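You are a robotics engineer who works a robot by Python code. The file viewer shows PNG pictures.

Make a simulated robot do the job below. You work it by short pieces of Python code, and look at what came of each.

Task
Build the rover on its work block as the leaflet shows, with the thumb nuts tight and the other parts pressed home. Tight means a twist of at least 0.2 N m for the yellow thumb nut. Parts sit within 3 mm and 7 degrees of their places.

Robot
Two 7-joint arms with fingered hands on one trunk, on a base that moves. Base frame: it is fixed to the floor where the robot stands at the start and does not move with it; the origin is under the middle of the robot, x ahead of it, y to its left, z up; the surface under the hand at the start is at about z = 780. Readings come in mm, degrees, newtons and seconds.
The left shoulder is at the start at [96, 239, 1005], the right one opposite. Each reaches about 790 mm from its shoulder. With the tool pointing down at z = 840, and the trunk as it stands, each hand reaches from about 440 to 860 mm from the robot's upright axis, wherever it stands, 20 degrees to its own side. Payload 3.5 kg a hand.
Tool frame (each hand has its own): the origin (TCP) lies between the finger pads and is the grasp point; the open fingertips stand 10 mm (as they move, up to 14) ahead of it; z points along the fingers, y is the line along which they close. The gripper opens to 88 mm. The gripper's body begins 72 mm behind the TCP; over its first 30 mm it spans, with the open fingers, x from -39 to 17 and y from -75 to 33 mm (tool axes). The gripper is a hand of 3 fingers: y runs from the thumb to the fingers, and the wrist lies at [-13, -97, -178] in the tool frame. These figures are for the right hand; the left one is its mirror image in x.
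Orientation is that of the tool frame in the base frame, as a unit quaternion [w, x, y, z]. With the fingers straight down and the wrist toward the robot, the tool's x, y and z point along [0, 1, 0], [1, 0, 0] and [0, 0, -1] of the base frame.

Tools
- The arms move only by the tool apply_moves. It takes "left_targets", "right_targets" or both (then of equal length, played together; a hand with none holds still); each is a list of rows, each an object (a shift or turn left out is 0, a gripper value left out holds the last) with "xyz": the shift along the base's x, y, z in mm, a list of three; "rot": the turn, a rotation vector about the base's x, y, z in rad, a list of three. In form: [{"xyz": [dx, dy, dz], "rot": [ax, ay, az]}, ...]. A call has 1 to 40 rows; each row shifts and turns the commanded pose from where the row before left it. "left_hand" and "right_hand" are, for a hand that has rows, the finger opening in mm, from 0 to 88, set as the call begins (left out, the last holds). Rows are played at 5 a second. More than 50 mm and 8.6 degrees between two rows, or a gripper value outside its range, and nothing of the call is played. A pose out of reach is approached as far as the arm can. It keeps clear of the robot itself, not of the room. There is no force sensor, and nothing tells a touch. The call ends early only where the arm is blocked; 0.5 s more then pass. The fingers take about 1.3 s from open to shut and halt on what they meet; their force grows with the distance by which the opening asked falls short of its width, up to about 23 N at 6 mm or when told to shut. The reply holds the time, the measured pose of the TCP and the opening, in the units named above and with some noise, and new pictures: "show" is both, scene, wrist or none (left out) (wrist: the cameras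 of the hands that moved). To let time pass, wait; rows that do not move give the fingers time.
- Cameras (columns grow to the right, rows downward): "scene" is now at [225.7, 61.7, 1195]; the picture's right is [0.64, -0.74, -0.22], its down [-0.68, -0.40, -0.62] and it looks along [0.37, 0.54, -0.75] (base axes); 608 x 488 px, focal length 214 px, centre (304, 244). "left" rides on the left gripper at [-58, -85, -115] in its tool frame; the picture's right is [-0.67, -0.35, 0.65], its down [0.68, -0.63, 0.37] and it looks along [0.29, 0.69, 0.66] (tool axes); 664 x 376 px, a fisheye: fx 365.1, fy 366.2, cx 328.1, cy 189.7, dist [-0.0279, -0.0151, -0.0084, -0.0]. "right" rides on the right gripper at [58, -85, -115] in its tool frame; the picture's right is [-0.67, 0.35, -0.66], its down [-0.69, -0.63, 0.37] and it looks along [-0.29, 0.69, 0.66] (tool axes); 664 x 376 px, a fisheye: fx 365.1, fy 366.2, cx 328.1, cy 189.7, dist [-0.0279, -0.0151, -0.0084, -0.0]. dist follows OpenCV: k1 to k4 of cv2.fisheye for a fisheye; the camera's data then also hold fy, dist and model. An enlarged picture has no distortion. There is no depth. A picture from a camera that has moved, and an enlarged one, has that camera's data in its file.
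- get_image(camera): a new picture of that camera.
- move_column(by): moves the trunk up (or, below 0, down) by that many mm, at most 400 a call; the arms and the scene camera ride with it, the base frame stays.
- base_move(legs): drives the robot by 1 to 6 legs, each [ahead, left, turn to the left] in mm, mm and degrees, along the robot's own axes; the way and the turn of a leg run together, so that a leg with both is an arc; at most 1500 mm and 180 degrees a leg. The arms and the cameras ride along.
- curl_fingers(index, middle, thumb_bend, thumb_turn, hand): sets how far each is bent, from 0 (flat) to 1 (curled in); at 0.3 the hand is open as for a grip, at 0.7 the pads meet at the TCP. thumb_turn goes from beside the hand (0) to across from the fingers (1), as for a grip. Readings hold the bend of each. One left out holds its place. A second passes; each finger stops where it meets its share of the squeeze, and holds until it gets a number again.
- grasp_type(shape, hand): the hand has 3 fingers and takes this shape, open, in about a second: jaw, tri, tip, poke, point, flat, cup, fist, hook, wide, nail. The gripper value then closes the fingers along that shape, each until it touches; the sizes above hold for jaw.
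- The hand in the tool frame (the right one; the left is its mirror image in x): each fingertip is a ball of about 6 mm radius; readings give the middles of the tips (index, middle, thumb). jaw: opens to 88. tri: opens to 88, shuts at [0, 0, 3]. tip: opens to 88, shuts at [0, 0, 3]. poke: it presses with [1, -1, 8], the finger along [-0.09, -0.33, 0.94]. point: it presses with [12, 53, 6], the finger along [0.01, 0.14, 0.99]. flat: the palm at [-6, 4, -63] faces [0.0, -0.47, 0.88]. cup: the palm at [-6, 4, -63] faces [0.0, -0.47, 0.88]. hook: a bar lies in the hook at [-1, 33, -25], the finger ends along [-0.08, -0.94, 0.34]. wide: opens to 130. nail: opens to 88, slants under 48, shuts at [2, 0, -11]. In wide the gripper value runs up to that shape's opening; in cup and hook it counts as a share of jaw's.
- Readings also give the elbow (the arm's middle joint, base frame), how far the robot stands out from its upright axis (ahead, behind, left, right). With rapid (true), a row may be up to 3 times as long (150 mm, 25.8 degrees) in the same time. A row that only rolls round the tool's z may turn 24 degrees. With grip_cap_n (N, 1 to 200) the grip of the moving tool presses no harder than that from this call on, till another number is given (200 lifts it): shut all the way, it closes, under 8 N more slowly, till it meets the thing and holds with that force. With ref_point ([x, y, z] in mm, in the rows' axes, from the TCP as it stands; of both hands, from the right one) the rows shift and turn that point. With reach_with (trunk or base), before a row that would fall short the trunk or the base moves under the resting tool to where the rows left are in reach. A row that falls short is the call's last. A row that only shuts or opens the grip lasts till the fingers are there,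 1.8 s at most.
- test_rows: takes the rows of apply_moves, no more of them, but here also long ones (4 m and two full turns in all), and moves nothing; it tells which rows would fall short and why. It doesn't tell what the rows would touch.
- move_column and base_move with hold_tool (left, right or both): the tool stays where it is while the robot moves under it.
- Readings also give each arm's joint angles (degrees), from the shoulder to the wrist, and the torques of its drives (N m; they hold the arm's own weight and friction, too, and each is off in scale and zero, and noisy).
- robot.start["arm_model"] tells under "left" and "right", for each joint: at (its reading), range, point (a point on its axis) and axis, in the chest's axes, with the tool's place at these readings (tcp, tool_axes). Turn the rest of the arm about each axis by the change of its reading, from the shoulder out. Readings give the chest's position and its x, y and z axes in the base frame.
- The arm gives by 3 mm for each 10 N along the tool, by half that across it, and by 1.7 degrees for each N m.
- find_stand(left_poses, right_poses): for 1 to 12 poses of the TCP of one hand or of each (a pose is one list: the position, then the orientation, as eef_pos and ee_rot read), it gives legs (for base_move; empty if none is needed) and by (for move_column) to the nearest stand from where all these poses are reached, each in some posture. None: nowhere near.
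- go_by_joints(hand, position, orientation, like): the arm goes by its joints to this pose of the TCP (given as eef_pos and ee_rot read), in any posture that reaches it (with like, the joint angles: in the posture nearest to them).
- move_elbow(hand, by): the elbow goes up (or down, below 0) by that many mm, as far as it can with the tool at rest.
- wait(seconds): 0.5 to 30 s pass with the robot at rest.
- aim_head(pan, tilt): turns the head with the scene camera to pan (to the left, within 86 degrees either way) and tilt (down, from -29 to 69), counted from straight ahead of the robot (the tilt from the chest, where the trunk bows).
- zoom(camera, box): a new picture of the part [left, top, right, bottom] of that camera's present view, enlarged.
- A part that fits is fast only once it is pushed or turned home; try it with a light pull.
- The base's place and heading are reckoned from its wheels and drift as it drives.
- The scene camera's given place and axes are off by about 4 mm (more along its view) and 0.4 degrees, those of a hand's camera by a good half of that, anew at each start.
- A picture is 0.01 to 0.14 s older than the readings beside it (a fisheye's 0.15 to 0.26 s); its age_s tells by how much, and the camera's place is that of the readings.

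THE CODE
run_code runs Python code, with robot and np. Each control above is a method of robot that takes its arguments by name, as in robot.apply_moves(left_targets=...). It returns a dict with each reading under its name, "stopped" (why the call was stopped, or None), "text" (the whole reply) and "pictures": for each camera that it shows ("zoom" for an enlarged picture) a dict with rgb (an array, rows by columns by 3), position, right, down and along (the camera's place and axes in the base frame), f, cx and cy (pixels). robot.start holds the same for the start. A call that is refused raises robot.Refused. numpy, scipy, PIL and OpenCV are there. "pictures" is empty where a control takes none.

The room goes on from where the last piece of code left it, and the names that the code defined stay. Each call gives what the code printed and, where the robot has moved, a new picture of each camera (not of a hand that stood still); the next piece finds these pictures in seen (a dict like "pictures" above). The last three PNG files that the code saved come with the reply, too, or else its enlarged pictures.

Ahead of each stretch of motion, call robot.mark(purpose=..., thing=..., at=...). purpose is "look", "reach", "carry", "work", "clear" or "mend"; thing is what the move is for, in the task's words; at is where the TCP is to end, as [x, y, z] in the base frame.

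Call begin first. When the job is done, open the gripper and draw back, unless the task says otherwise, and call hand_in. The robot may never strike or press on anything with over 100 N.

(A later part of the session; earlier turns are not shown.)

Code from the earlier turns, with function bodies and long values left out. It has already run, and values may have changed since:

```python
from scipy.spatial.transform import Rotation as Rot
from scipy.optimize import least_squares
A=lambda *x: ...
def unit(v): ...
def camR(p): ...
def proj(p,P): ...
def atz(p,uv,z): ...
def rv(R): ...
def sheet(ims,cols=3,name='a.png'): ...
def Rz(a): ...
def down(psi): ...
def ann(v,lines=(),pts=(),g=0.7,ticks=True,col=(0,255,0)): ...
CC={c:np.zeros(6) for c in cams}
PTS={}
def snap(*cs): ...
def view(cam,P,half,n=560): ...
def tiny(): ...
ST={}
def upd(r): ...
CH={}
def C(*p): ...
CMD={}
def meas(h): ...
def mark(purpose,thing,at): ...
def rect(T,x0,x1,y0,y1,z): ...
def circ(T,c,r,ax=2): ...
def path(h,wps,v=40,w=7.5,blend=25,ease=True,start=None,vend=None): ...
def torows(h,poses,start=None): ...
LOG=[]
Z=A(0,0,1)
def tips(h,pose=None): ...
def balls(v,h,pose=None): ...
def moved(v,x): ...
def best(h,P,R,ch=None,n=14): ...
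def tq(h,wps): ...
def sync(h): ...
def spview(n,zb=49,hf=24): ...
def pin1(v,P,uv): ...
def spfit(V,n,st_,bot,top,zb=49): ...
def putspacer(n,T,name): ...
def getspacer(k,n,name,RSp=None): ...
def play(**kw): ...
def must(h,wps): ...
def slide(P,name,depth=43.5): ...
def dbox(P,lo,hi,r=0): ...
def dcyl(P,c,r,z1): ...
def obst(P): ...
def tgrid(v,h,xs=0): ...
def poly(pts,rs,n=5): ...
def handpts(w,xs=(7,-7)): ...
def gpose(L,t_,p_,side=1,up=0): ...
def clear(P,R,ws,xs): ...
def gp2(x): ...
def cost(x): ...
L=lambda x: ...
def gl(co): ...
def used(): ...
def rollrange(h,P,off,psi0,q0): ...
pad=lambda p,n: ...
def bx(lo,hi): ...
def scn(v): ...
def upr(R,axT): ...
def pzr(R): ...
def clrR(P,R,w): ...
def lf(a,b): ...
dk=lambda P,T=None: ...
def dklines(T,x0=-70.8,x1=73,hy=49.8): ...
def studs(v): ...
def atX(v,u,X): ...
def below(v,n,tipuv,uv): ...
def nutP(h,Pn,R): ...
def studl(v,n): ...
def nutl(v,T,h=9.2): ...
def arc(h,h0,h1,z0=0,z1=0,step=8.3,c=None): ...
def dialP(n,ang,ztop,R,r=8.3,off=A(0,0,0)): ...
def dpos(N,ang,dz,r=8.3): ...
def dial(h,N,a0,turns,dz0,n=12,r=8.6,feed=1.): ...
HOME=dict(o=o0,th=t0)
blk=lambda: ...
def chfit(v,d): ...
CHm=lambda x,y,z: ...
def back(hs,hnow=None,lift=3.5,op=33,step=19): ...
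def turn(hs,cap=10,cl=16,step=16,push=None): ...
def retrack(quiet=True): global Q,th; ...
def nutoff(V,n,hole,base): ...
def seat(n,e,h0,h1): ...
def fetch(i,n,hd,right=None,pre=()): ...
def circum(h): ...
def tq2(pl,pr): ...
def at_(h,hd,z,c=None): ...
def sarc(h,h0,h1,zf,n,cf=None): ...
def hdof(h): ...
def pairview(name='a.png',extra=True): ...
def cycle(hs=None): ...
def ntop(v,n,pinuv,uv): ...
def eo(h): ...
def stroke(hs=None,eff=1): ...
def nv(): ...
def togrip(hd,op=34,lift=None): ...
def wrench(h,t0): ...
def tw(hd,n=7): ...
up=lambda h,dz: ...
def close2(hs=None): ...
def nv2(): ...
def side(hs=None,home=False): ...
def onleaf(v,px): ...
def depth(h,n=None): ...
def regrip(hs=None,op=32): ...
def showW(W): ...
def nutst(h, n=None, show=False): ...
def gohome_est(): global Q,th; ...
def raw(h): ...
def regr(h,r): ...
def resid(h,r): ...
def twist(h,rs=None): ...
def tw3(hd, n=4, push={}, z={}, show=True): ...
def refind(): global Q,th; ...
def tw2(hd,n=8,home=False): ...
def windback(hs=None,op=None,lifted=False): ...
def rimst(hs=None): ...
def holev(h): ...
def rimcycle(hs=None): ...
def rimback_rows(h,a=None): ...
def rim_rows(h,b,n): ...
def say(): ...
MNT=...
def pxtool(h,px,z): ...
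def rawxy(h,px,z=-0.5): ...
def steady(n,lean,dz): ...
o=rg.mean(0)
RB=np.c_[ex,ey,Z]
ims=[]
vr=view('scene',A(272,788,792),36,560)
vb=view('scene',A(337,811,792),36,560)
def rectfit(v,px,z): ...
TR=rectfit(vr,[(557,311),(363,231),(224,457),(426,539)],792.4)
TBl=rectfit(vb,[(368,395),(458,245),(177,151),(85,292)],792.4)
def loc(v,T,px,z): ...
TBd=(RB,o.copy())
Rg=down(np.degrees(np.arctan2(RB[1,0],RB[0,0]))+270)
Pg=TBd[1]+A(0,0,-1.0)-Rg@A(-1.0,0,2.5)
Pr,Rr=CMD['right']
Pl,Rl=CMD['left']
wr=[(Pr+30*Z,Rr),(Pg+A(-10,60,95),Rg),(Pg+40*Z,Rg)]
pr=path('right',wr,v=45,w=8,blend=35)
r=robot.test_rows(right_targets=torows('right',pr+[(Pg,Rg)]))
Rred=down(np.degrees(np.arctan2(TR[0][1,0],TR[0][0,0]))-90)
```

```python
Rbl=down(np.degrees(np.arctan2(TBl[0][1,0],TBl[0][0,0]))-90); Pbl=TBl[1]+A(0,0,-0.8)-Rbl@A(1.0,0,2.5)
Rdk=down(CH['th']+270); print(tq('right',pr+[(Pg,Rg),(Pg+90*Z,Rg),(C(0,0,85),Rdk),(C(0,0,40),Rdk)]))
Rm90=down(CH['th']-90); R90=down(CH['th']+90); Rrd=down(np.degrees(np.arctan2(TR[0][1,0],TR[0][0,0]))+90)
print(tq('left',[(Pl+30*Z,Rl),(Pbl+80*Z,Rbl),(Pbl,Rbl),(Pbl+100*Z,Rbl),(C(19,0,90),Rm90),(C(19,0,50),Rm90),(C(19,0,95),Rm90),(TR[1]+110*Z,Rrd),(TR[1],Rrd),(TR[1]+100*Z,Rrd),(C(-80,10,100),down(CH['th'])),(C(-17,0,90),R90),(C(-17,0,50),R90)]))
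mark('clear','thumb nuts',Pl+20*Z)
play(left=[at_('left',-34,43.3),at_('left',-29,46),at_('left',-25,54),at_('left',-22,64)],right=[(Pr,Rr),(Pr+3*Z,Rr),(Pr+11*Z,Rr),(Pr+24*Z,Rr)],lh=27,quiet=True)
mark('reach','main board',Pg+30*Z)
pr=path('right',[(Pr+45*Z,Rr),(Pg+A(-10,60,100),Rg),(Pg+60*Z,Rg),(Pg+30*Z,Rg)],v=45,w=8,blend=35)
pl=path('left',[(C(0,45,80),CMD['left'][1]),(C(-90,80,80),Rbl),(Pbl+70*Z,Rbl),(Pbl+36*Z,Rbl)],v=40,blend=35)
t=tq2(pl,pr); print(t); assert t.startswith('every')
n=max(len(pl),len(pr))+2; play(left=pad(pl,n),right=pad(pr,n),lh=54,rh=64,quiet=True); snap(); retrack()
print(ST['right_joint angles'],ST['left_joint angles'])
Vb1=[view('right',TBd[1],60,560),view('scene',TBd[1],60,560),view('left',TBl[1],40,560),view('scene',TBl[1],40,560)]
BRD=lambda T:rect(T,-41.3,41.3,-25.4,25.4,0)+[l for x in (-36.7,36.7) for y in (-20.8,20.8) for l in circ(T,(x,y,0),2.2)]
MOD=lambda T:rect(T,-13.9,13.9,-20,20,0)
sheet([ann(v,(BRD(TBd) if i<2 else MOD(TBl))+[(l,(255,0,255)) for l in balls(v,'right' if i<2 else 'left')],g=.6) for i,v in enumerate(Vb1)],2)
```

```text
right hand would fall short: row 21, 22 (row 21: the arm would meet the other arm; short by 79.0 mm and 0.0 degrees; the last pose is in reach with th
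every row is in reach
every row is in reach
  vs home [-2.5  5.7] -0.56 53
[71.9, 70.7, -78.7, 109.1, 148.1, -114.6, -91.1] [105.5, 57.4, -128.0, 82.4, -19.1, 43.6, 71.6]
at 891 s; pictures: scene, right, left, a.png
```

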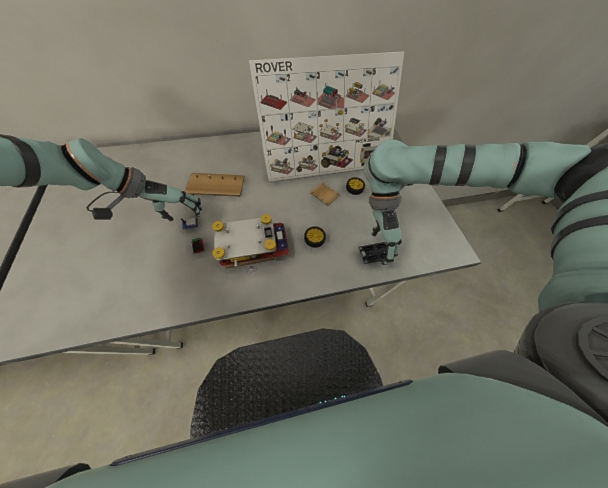

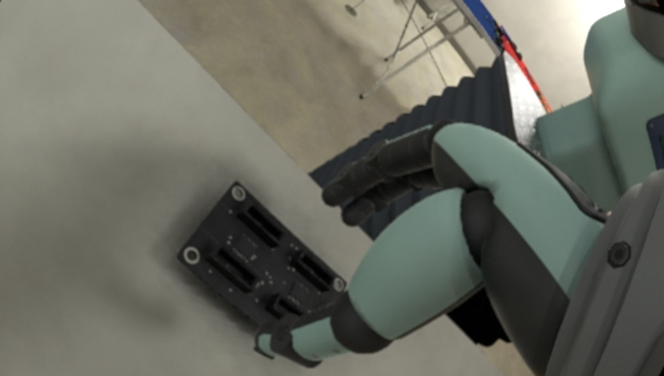

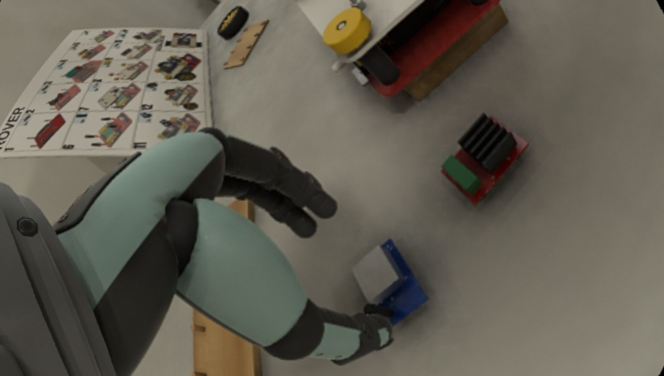

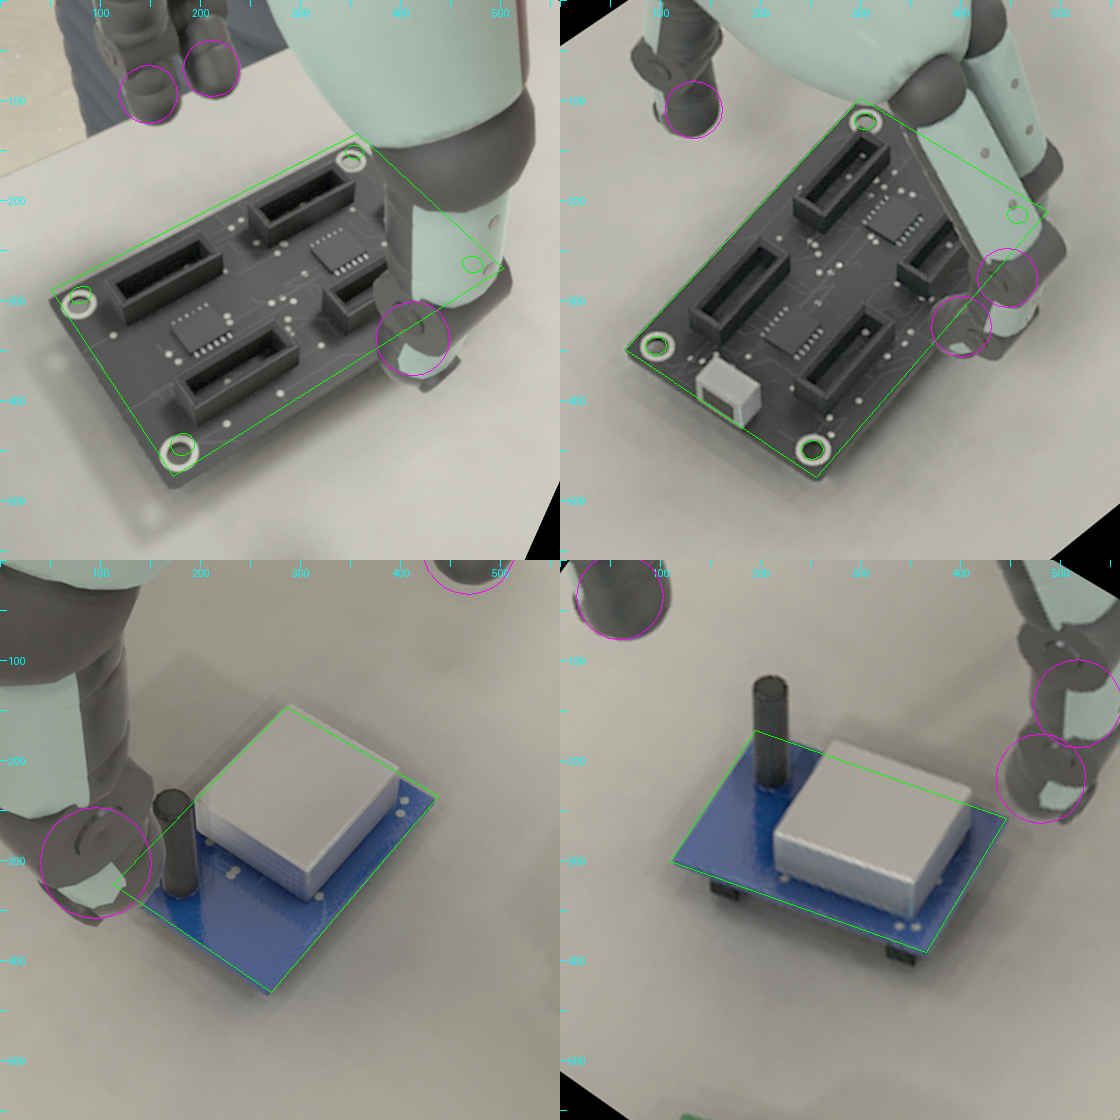

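```python
def handerr(h,v,T,d,sr=.25):
    # where the hand really is, relative to its commanded pose, in the frame in which the part stands at T
    X=A(list(d.keys()))@T[0].T+T[1]; U=A(list(d.values()))
    f=lambda x:np.r_[((proj(moved(v,x),X)-U)/1.0).ravel(),x[:3]/4,x[3:]/sr]; s=least_squares(f,np.zeros(6)); w=moved(v,s.x)
    R0=v['R0'] if 0 else None
    Pm,Rm=PIC[h](v); dR=camR(w)@camR(v).T; P=w['position']+dR@(Pm-v['position'])
    print(h,'err',(P-CMD[h][0]).round(1),'rot',np.degrees(rv(dR@Rm@CMD[h][1].T)).round(2),'px',np.linalg.norm(proj(w,X)-U,axis=1).round(1)); return P-CMD[h][0]
print(CC)
tiny()
```

```text
{'scene': array([ 2.25, -1.29,  5.46, -0.08,  0.06,  0.02]), 'left': array([ 0.38, -4.09,  0.23,  0.  ,  0.07, -0.19]), 'right': array([-1.27, -0.52,  1.6 ,  0.13, -0.09, -0.05])}
at 891 s; pictures: a.png
```

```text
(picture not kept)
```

```python
def handerr(h,v,T,d,sr=.25):
    X=A(list(d.keys()))@T[0].T+T[1]; U=A(list(d.values()))
    f=lambda x:np.r_[((proj(moved(v,x),X)-U)/1.0).ravel(),x[:3]/4,x[3:]/sr]; s=least_squares(f,np.zeros(6)); w=moved(v,s.x)
    P=v['pos0']+s.x[:3]-Rot.from_rotvec(np.radians(s.x[3:])).as_matrix()@CMD[h][1]@MNT[h][0]
    print(h,'err',(P-CMD[h][0]).round(1),'of which reading',(v['pos0']-CMD[h][1]@MNT[h][0]-CMD[h][0]).round(1),'rot',s.x[3:].round(2),'px',np.linalg.norm(proj(w,X)-U,axis=1).round(1)); return P-CMD[h][0]
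er=handerr('right',Vb1[0],TBd,{(36.7,20.8,0):(179,453),(36.7,-20.8,0):(78,304),(-36.7,-20.8,0):(351,160)})
el=handerr('left',Vb1[2],TBl,{(-13.9,20,0):(271,432),(-13.9,-20,0):(439,237)})
print(meas('right')[0]-CMD['right'][0],meas('left')[0]-CMD['left'][0])
V=[view('right',TBd[1]+TBd[0]@A(38,22,0),12,560),view('left',TBl[1]+TBl[0]@A(-10,5,0),22,560),view('left',TR[1],30,560)]
sheet([ann(v,g=.55) for v in V],3)
```

```text
right err [-0.3  1.8 -0.9] of which reading [ 0.4  0.7 -2.6] rot [-0.02  0.03 -0.05] px [0.2 0.4 0.1]
left err [ 0.2 -0.9 -1. ] of which reading [ 0.1 -0.8 -0.6] rot [-0.02 -0.01  0.09] px [0.3 0.3]
[-0.59 -0.99 -1.6 ] [-0.18 -0.4  -0.3 ]
at 891 s; pictures: a.png
```

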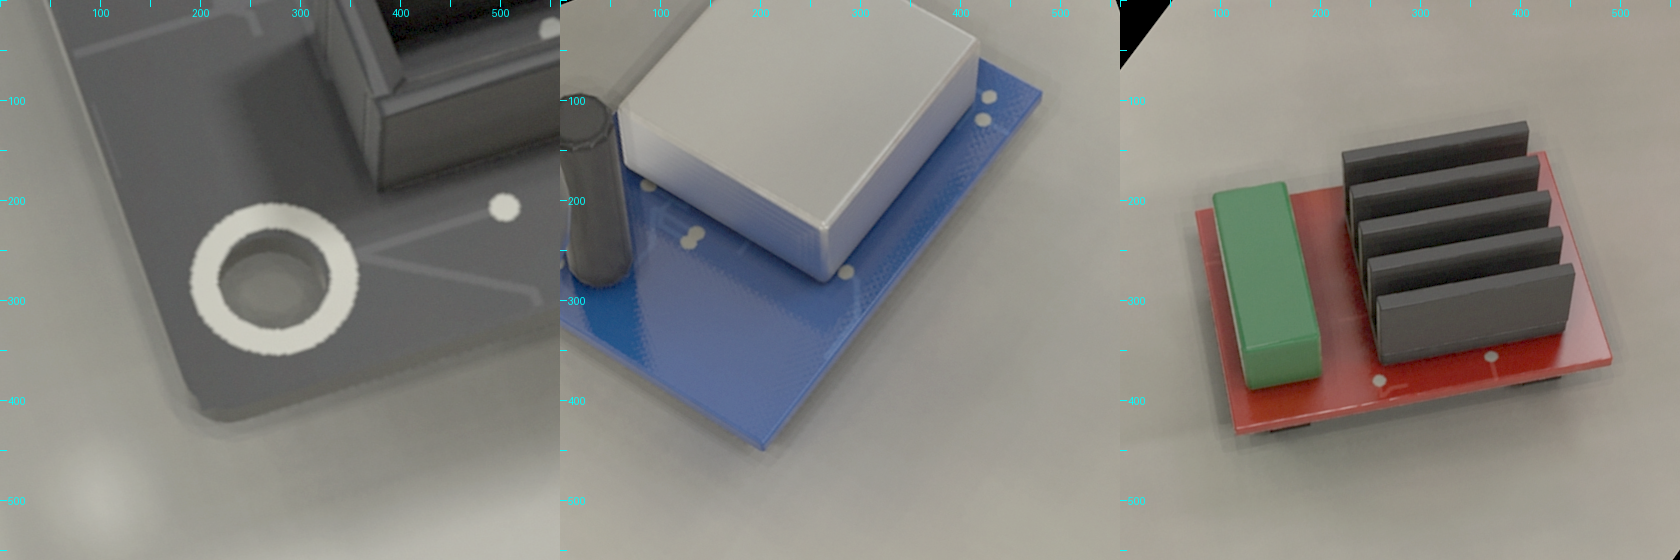

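```python
Pg2=TBd[1]+A(0,0,-1.1)-Rg@A(-1.0,0,3.0)-er*A(1,1,.8); Pb2=TBl[1]+A(0,0,-1.0)-Rbl@A(1.0,0,3.0)-el*A(1,1,.6)
mark('reach','main board',Pg2)
pr=path('right',[(Pg2+12*Z,Rg),(Pg2,Rg)],v=14,vend=4); pl=path('left',[(Pb2+14*Z,Rbl),(Pb2,Rbl)],v=14,vend=4); n=max(len(pl),len(pr))+2
play(left=pad(pl,n),right=pad(pr,n),quiet=True); snap()
Vb2=[view('right',TBd[1],60,560),view('scene',TBd[1],60,560),view('left',TBl[1],40,560),view('scene',TBl[1],40,560)]
print(ST['left_fingertips'],ST['right_fingertips'])
sheet([ann(v,(BRD(TBd) if i<2 else MOD(TBl))+[(l,(255,0,255)) for l in balls(v,'right' if i<2 else 'left')],g=.6) for i,v in enumerate(Vb2)],2)
```

```text
[[-5.0, 32.8, 3.1], [9.3, 32.0, 2.6], [0.5, -33.5, 2.1]] [[5.6, 37.7, 3.8], [-9.4, 37.1, 3.8], [-0.2, -39.1, 3.2]]
at 892 s; pictures: scene, right, left, a.png
```

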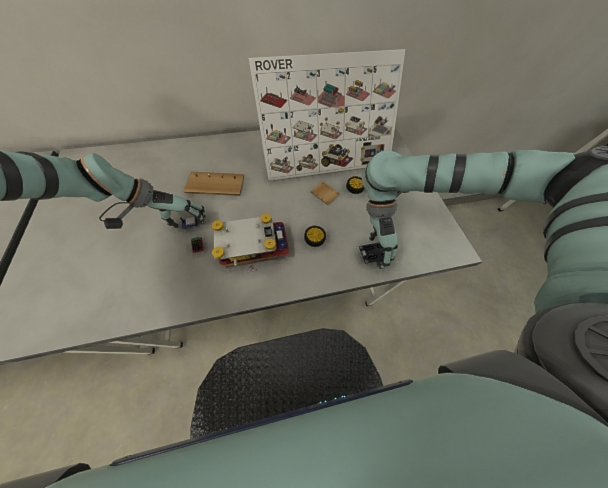

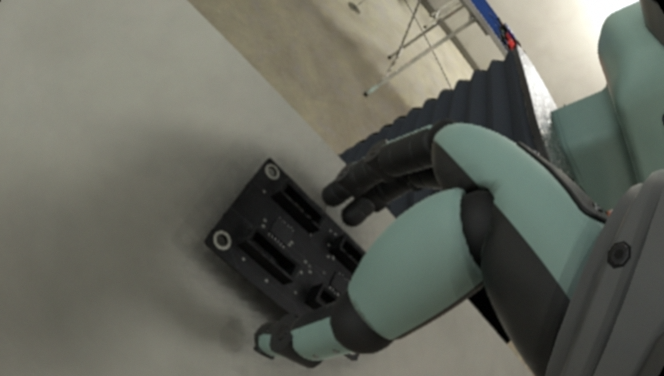

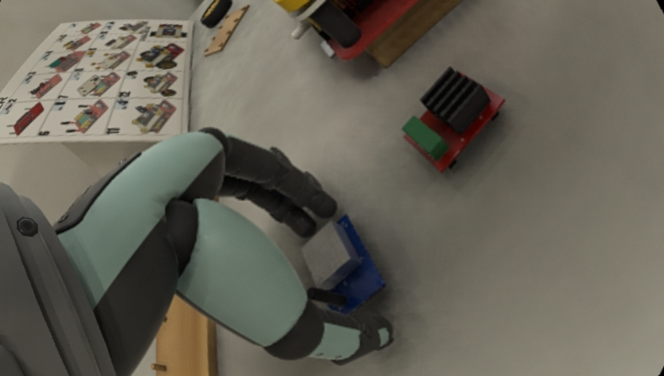

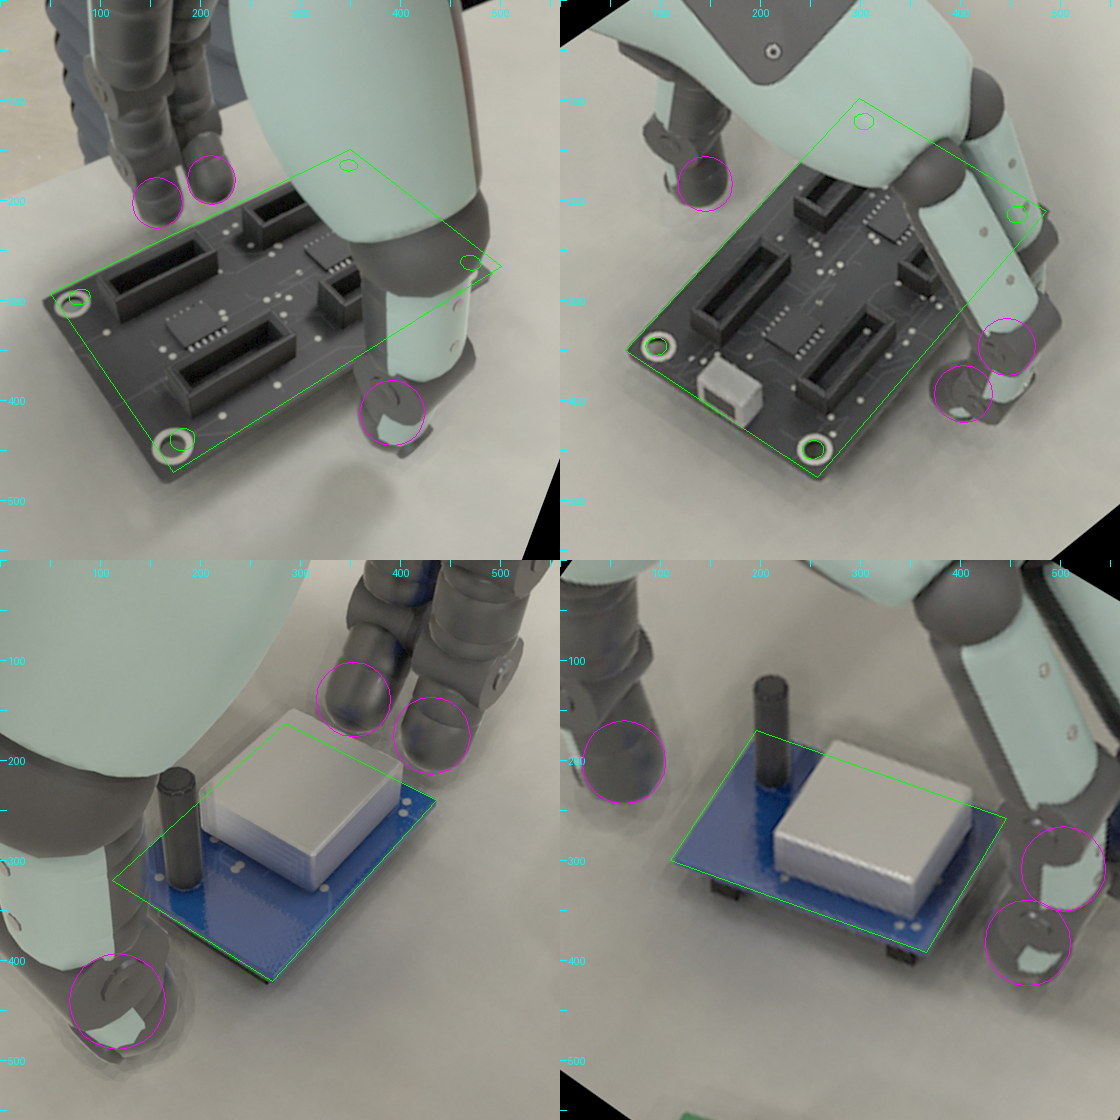

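```python
er2=handerr('right',Vb2[0],TBd,{(36.7,20.8,0):(173,445),(36.7,-20.8,0):(72,303)}); el2=handerr('left',Vb2[2],TBl,{(-13.9,20,0):(273,421),(-13.9,-20,0):(438,239)})
for h,T,e in (('right',TBd,er2),('left',TBl,el2)): print(h,[((t+e-T[1])@T[0]).round(1) for t in tips(h)])
tiny()
```

```text
right err [0.3 2.1 0.1] of which reading [-0.   0.2 -1.3] rot [ 0.01  0.02 -0.03] px [0.1 0.1]
left err [-0.1 -0.6 -1.9] of which reading [-0.5 -0.4 -1. ] rot [-0.    0.    0.02] px [0.1 0.1]
right [array([  6.5, -37.1,  -1.1]), array([ -8.5, -36.5,  -1.1]), array([ 0.7, 39.7, -0.5])]
left [array([ -6.1, -32.4,  -2.4]), array([  8.2, -31.6,  -1.9]), array([-0.6, 33.9, -1.4])]
at 892 s; pictures: a.png
```

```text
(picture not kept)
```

```python
play(left=[up('left',.9)]*2,right=[(CMD['right'][0]+TBd[0]@A(0,-1,0),CMD['right'][1])]*2,lh=25,rh=36,cap=14,quiet=True)
upd(robot.wait(seconds=.5)); print(ST['left_fingertips'],ST['right_fingertips'],ST['left_gripper_width'],ST['right_gripper_width']); snap()
Vb2=[view('right',TBd[1],60,560),view('scene',TBd[1],60,560),view('left',TBl[1],40,560),view('scene',TBl[1],40,560)]
sheet([ann(v,(BRD(TBd) if i<2 else MOD(TBl)),g=.6) for i,v in enumerate(Vb2)],2)
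```

```text
[[-4.7, 19.7, 2.0], [9.7, 22.4, 1.5], [-1.6, -17.4, 2.0]] [[5.6, 24.2, 3.0], [-9.9, 27.5, 2.6], [0.0, -24.6, 2.4]] 30.5 38.3
at 894 s; pictures: scene, right, left, a.png
```

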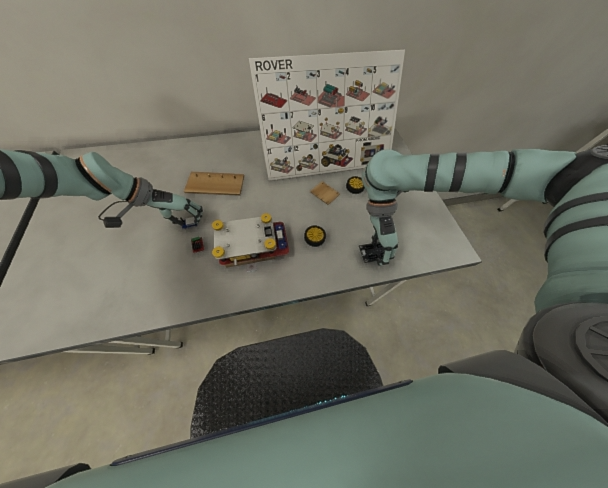

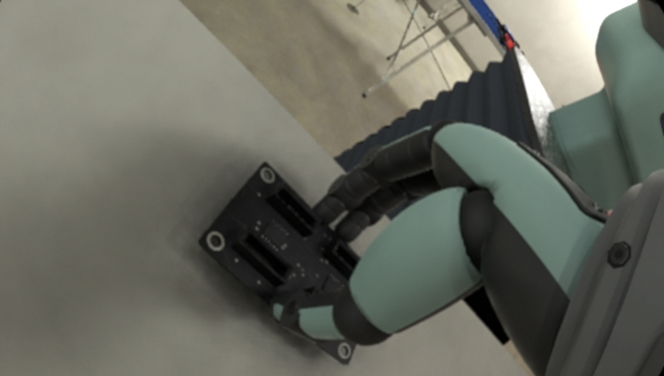

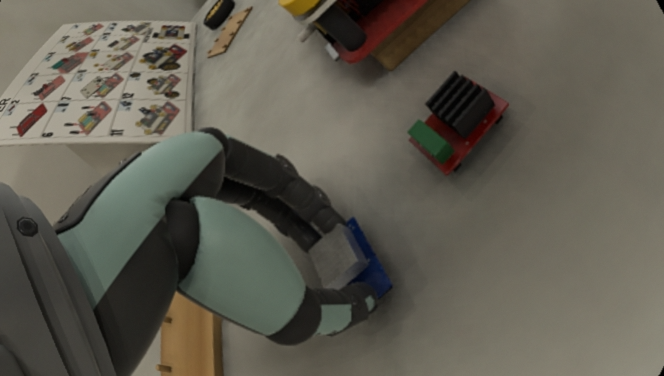

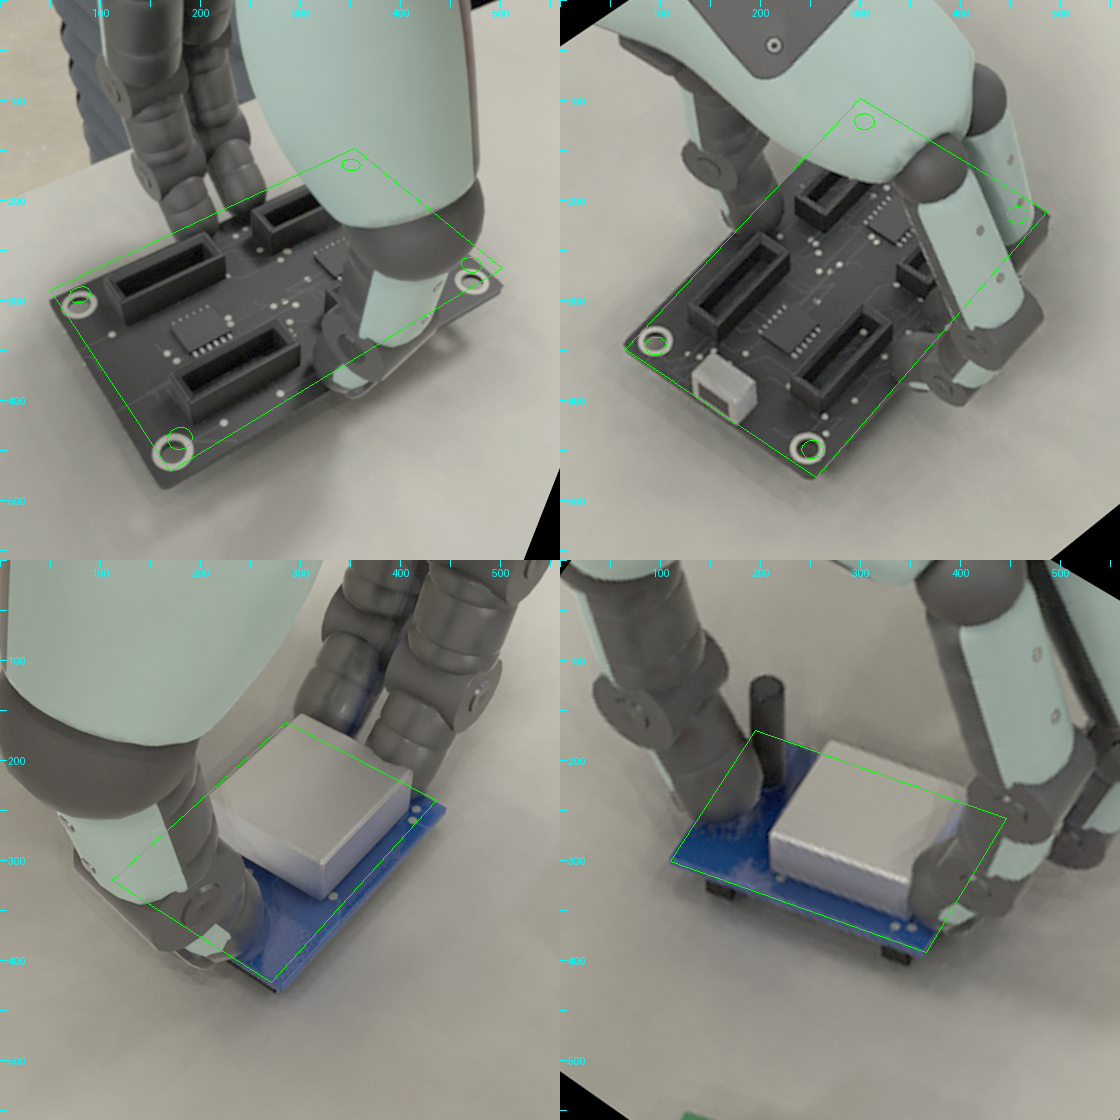

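```python
say()
er3=handerr('right',Vb2[0],TBd,{(36.7,20.8,0):(172,451),(36.7,-20.8,0):(79,304),(-36.7,20.8,0):(471,281)}); el3=handerr('left',Vb2[2],TBl,{(-13.9,20,0):(280,430),(-13.9,-20,0):(446,250)})
for h,T,e in (('right',TBd,er3),('left',TBl,el3)): print(h,[((t+e-T[1])@T[0]).round(1) for t in tips(h)],meas(h)[0]-CMD[h][0])
V=[view('scene',tips('left')[2],16,560),view('scene',tips('right')[2],16,560),view('right',tips('right')[0],16,560)]
sheet([ann(v,[(l,(255,0,255)) for l in balls(v,h,meas(h))],g=.5) for v,h in zip(V,('left','right','right'))],3)
```

```text
left F [-0.7 -1.2  4.6] Mz -0.01 [[-4.7, 19.7, 2.0], [9.7, 22.4, 1.5], [-1.6, -17.4, 2.0]]
right F [-0.  -0.2  8.8] Mz 0.06 [[5.6, 24.2, 3.0], [-9.9, 27.5, 2.6], [0.0, -24.6, 2.4]]
right err [0.3 3.  3.1] of which reading [2.  1.9 1.5] rot [0.26 0.08 0.83] px [1.9 1.5 1.5]
left err [-0.3  0.1  2.2] of which reading [-1.3 -0.7  1.1] rot [-0.09 -0.05  0.25] px [0.8 0.9]
right [array([  5.7, -24.3,   2.8]), array([ -9.8, -27.6,   3.2]), array([ 0.1, 24.5,  3.4])] [-2.01  1.24  3.35]
left [array([ -5.7, -18.6,   3.7]), array([  8.7, -21.3,   4.2]), array([-2.6, 18.5,  3.7])] [-0.91 -0.36  1.19]
at 894 s; pictures: a.png
```

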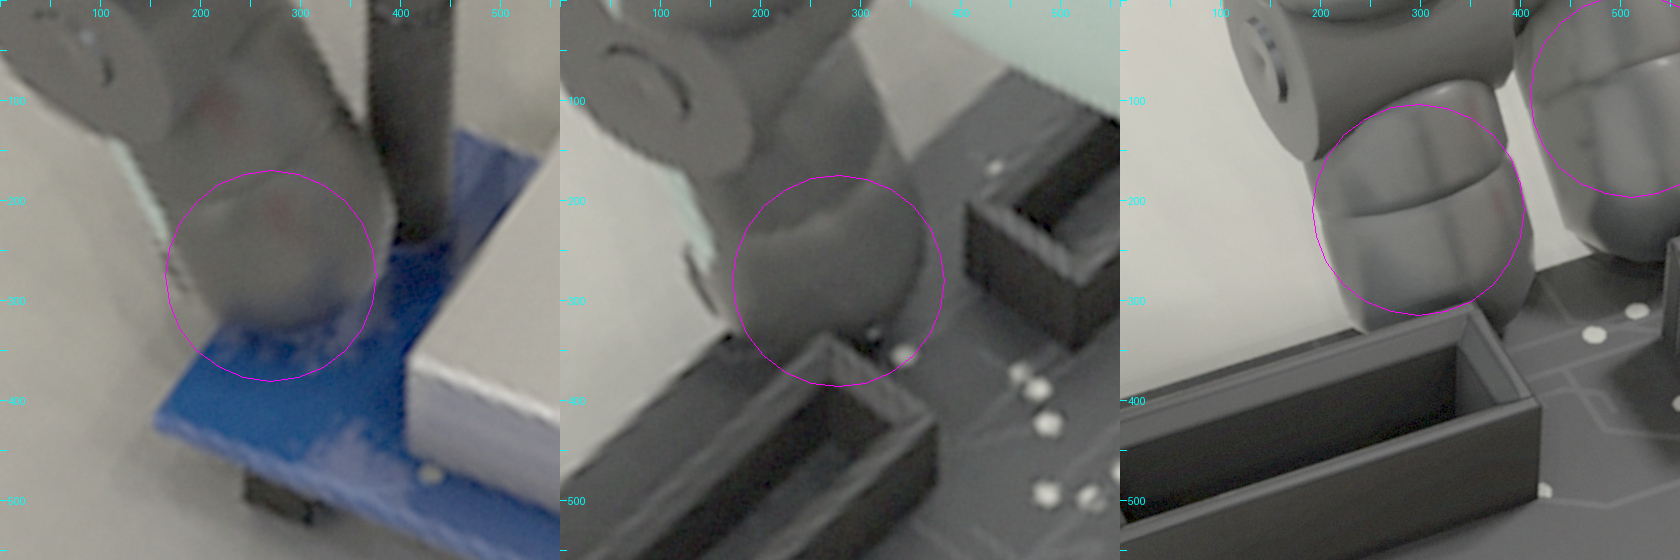

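```python
mark('mend','main board',Pg2-3.5*Z); sync('left'); sync('right')
play(left=[up('left',3),up('left',5),up('left',5)],right=[up('right',4),up('right',6),up('right',6)],quiet=True)
Pg3=Pg2+TBd[0]@A(0,-.5,-3.4); Pb3=Pb2+A(0,0,-3.4)
play(left=[up('left',0)]*2+[(Pb3+4*Z,Rbl),(Pb3,Rbl),(Pb3,Rbl)],right=[up('right',0)]*2+[(Pg3+4*Z,Rg),(Pg3,Rg),(Pg3,Rg)],lh=52,rh=62,quiet=True); say()
play(left=[CMD['left']],right=[CMD['right']],lh=28,rh=39,cap=12,quiet=True); say(); print(ST['left_gripper_width'],ST['right_gripper_width']); snap()
Vb2=[view('right',TBd[1],60,560),view('scene',TBd[1],60,560),view('left',TBl[1],40,560),view('scene',TBl[1],40,560)]
sheet([ann(v,(BRD(TBd) if i<2 else MOD(TBl)),g=.6) for i,v in enumerate(Vb2)],2)
```

```text
sync left [-0.6   0.1  -0.18] read [-0.31 -0.46  1.37]
sync right [-0.18  0.48 -0.55] read [-1.83  0.76  3.9 ]
left F [ 0.  -0.5 -0.6] Mz -0.02 [[-5.0, 32.5, 3.8], [9.6, 32.1, 3.8], [-0.4, -32.6, 3.3]]
right F [-0.  -0.2 -0.6] Mz 0.02 [[4.9, 37.0, 4.0], [-8.8, 36.5, 2.6], [0.1, -38.7, 1.6]]
left F [-0.1 -0.1 -0. ] Mz -0.01 [[-5.2, 19.2, 3.2], [10.2, 20.9, 3.1], [0.1, -18.7, 2.1]]
right F [-0.2  0.2 -0.5] Mz -0.02 [[4.7, 26.8, 2.7], [-9.1, 24.0, 1.8], [-0.7, -24.1, 1.9]]
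31.5 39.2
at 898 s; pictures: scene, right, left, a.png
```

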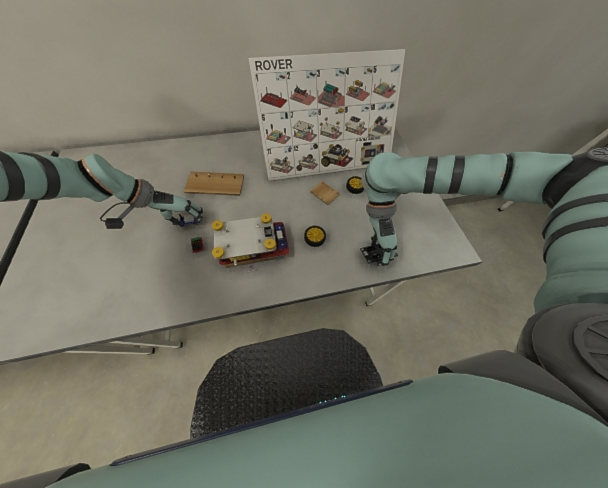

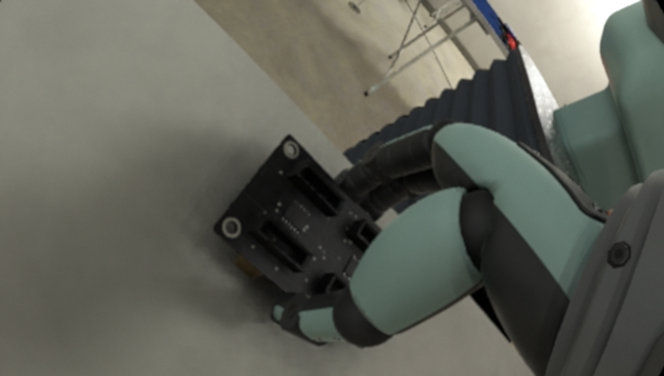

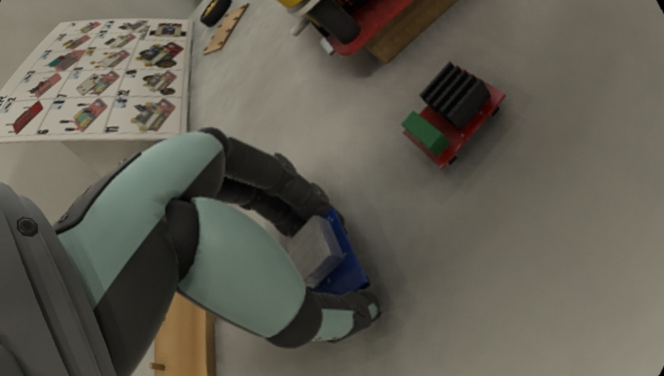

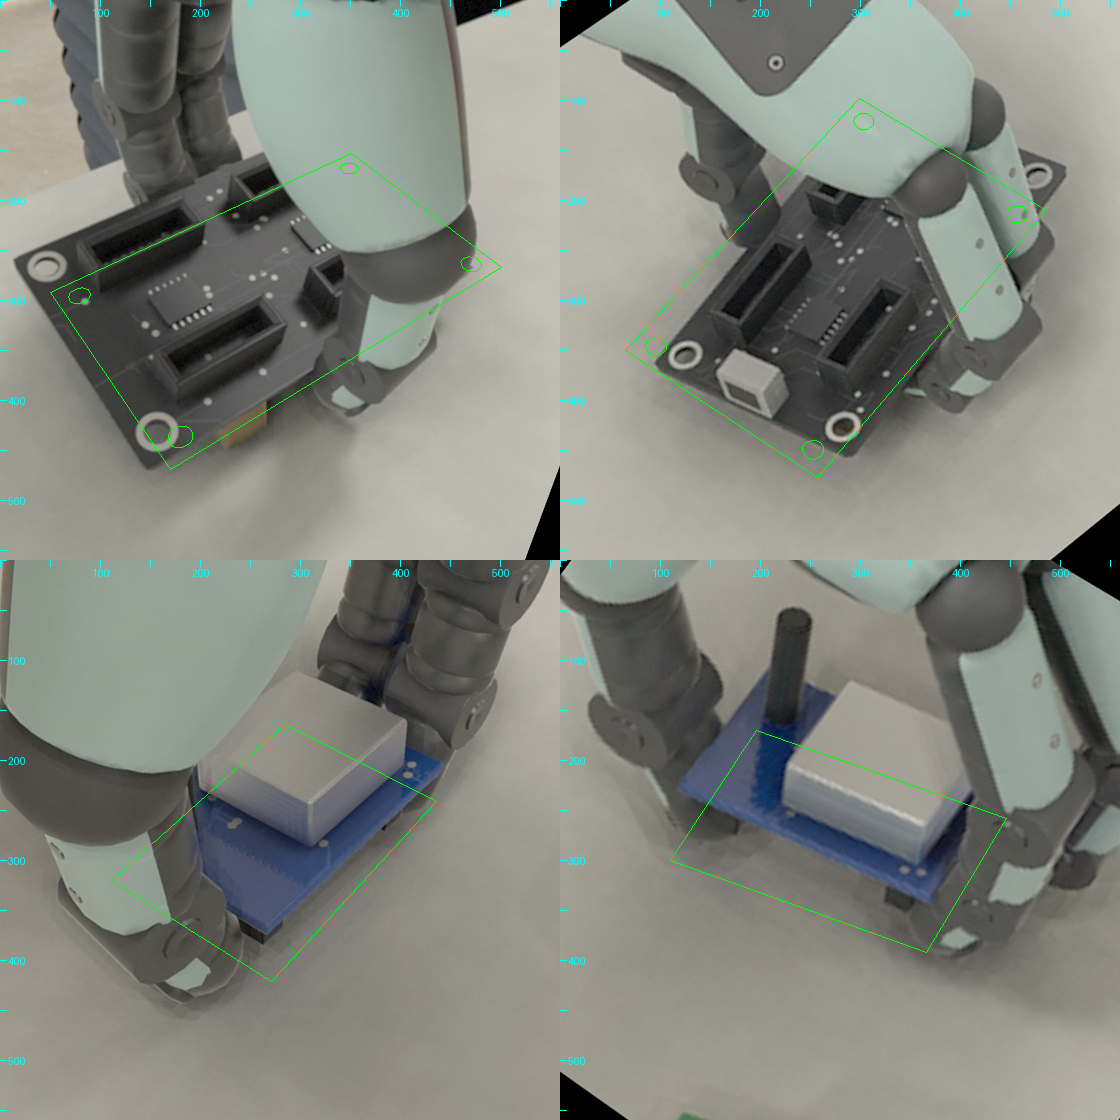

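```python
play(left=[up('left',-1)],right=[up('right',-2)],lh=35,rh=44,quiet=True)
play(left=[up('left',0)],right=[up('right',-1)],lh=39,rh=49,quiet=True)
play(left=[up('left',0)],right=[up('right',0)],lh=50,rh=62,quiet=True)
play(left=[up('left',4),up('left',10),up('left',14),up('left',14)],right=[up('right',4),up('right',11),up('right',17),up('right',17)],quiet=True); snap()
Vb2=[view('right',TBd[1],60,560),view('scene',TBd[1],60,560),view('left',TBl[1],40,560),view('scene',TBl[1],40,560)]
sheet([ann(v,(BRD(TBd) if i<2 else MOD(TBl)),g=.6) for i,v in enumerate(Vb2)],2)
```

```text
at 901 s; pictures: scene, right, left, a.png
```

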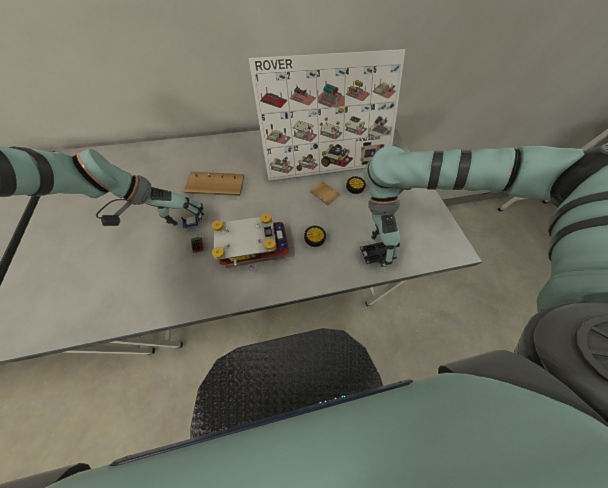

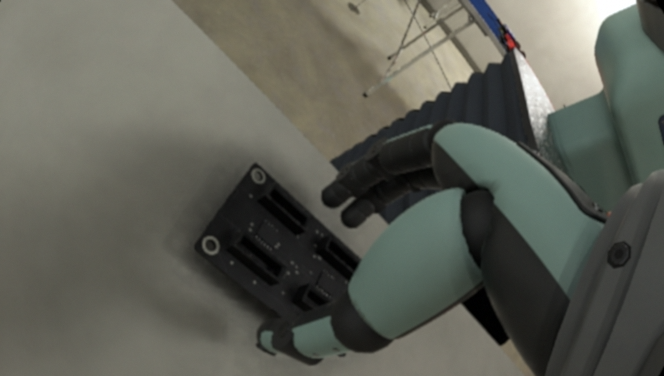

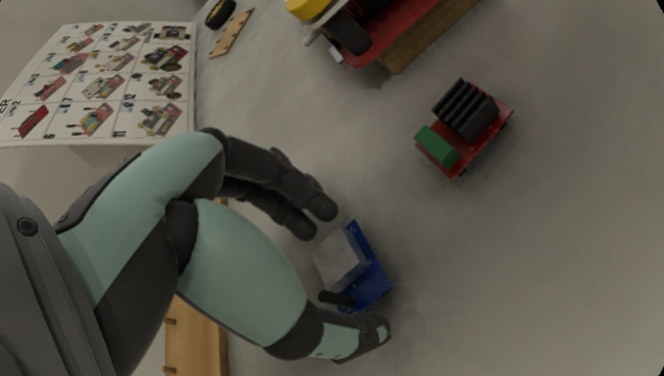

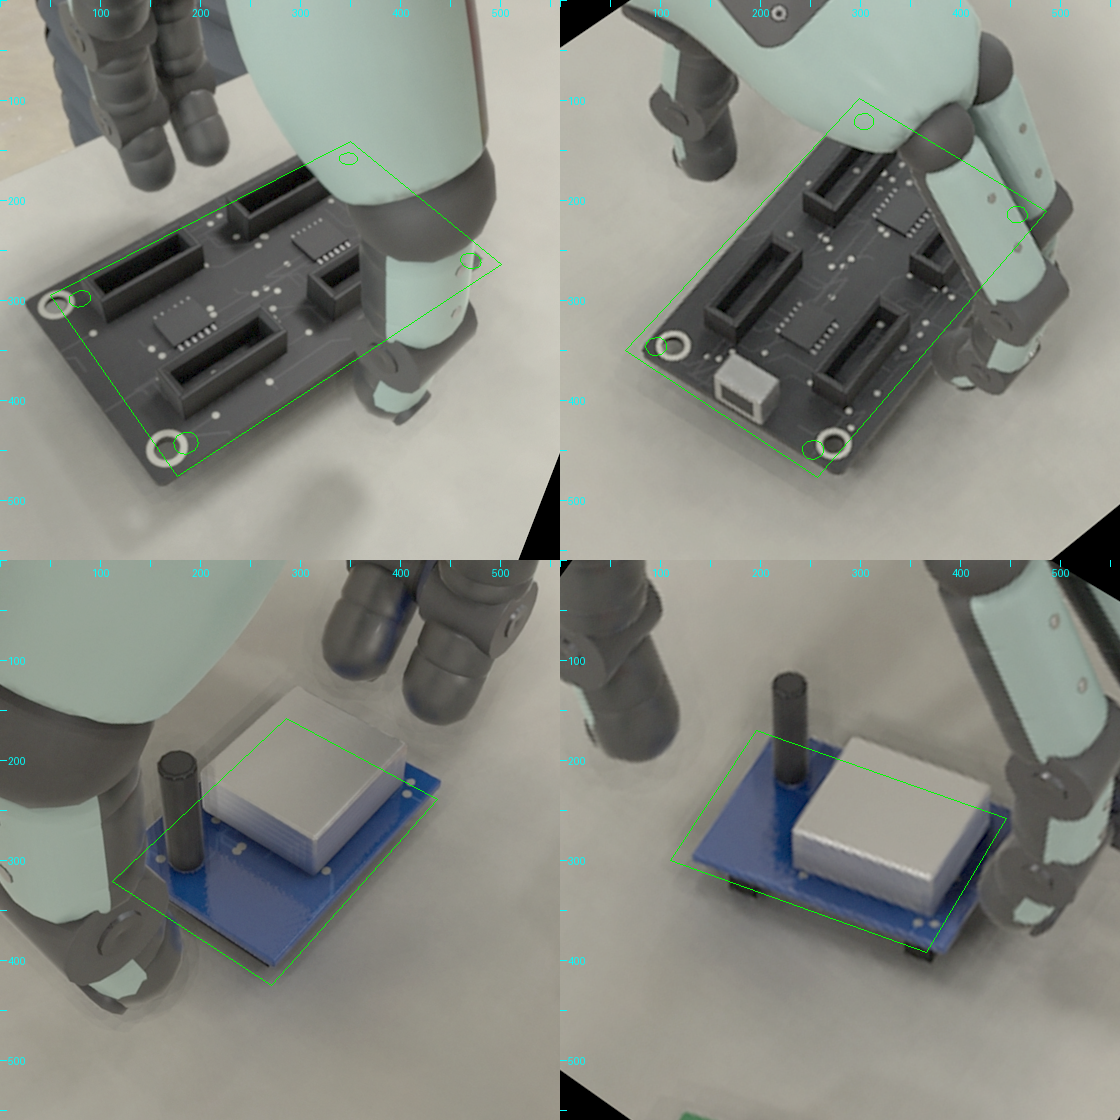

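```python
def fitflat(v,T,d):
    X=A(list(d.keys())); U=A(list(d.values())); f=lambda x:(proj(v,X@(Rz(x[2])@T[0]).T+T[1]+A(x[0],x[1],0))-U).ravel(); s=least_squares(f,np.zeros(3)); print('fitflat',s.x,np.abs(s.fun).max().round(1)); return Rz(s.x[2])@T[0],T[1]+A(*s.x[:2],0)
TBd0=TBd; TBl0=TBl
TBd=fitflat(Vb2[1],TBd,{(-36.7,20.8,0):(112,346),(-36.7,-20.8,0):(273,443)}); TBl=fitflat(Vb2[3],TBl,{(-13.9,20,0):(132,298),(-13.9,-20,0):(385,390)})
er=handerr('right',Vb2[0],TBd,{(36.7,20.8,0):(166,448),(36.7,-20.8,0):(56,304)})
hdg=lambda T:np.degrees(np.arctan2(T[0][1,0],T[0][0,0]))
Rg=down(hdg(TBd)+270); Pg4=TBd[1]+TBd[0]@A(-14.5,0,0)-er*A(1,1,0); Pg4[2]=Pg2[2]+2.7
Rbl=down(hdg(TBl)); Pb4=TBl[1]+TBl[0]@A(0,-6.3,0); Pb4[2]=Pb2[2]+2
pr=path('right',[(Pg4+13*Z,Rg),(Pg4+10*Z,Rg)],v=12,vend=4); pl=path('left',[(CMD['left'][0]+16*Z,CMD['left'][1]),(Pb4+26*Z,Rbl),(Pb4+16*Z,Rbl)],v=40,w=8,blend=12,vend=6)
t=tq2(pl+[(Pb4,Rbl)],pr); print(t); assert t.startswith('every')
mark('reach','main board',Pg4); n=max(len(pl),len(pr))+2
play(left=pad(pl,n),right=pad(pr,n),lh=34,rh=41,quiet=True); snap()
Vb2=[view('right',TBd[1],60,560),view('scene',TBd[1],60,560),view('left',TBl[1],40,560),view('scene',TBl[1],40,560)]
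sheet([ann(v,(BRD(TBd) if i<2 else MOD(TBl))+[(l,(255,0,255)) for l in balls(v,'right' if i<2 else 'left')],g=.6) for i,v in enumerate(Vb2)],2)
```

```text
fitflat [ 0.24 -3.04  2.26] 0.5
fitflat [ 2.55 -1.36 -0.38] 1.0
right err [ 1.3  1.3 -1.9] of which reading [ 0.5 -0.5 -0.6] rot [ 0.03 -0.05  0.17] px [0.7 0.8]
every row is in reach
at 905 s; pictures: scene, right, left, a.png
```

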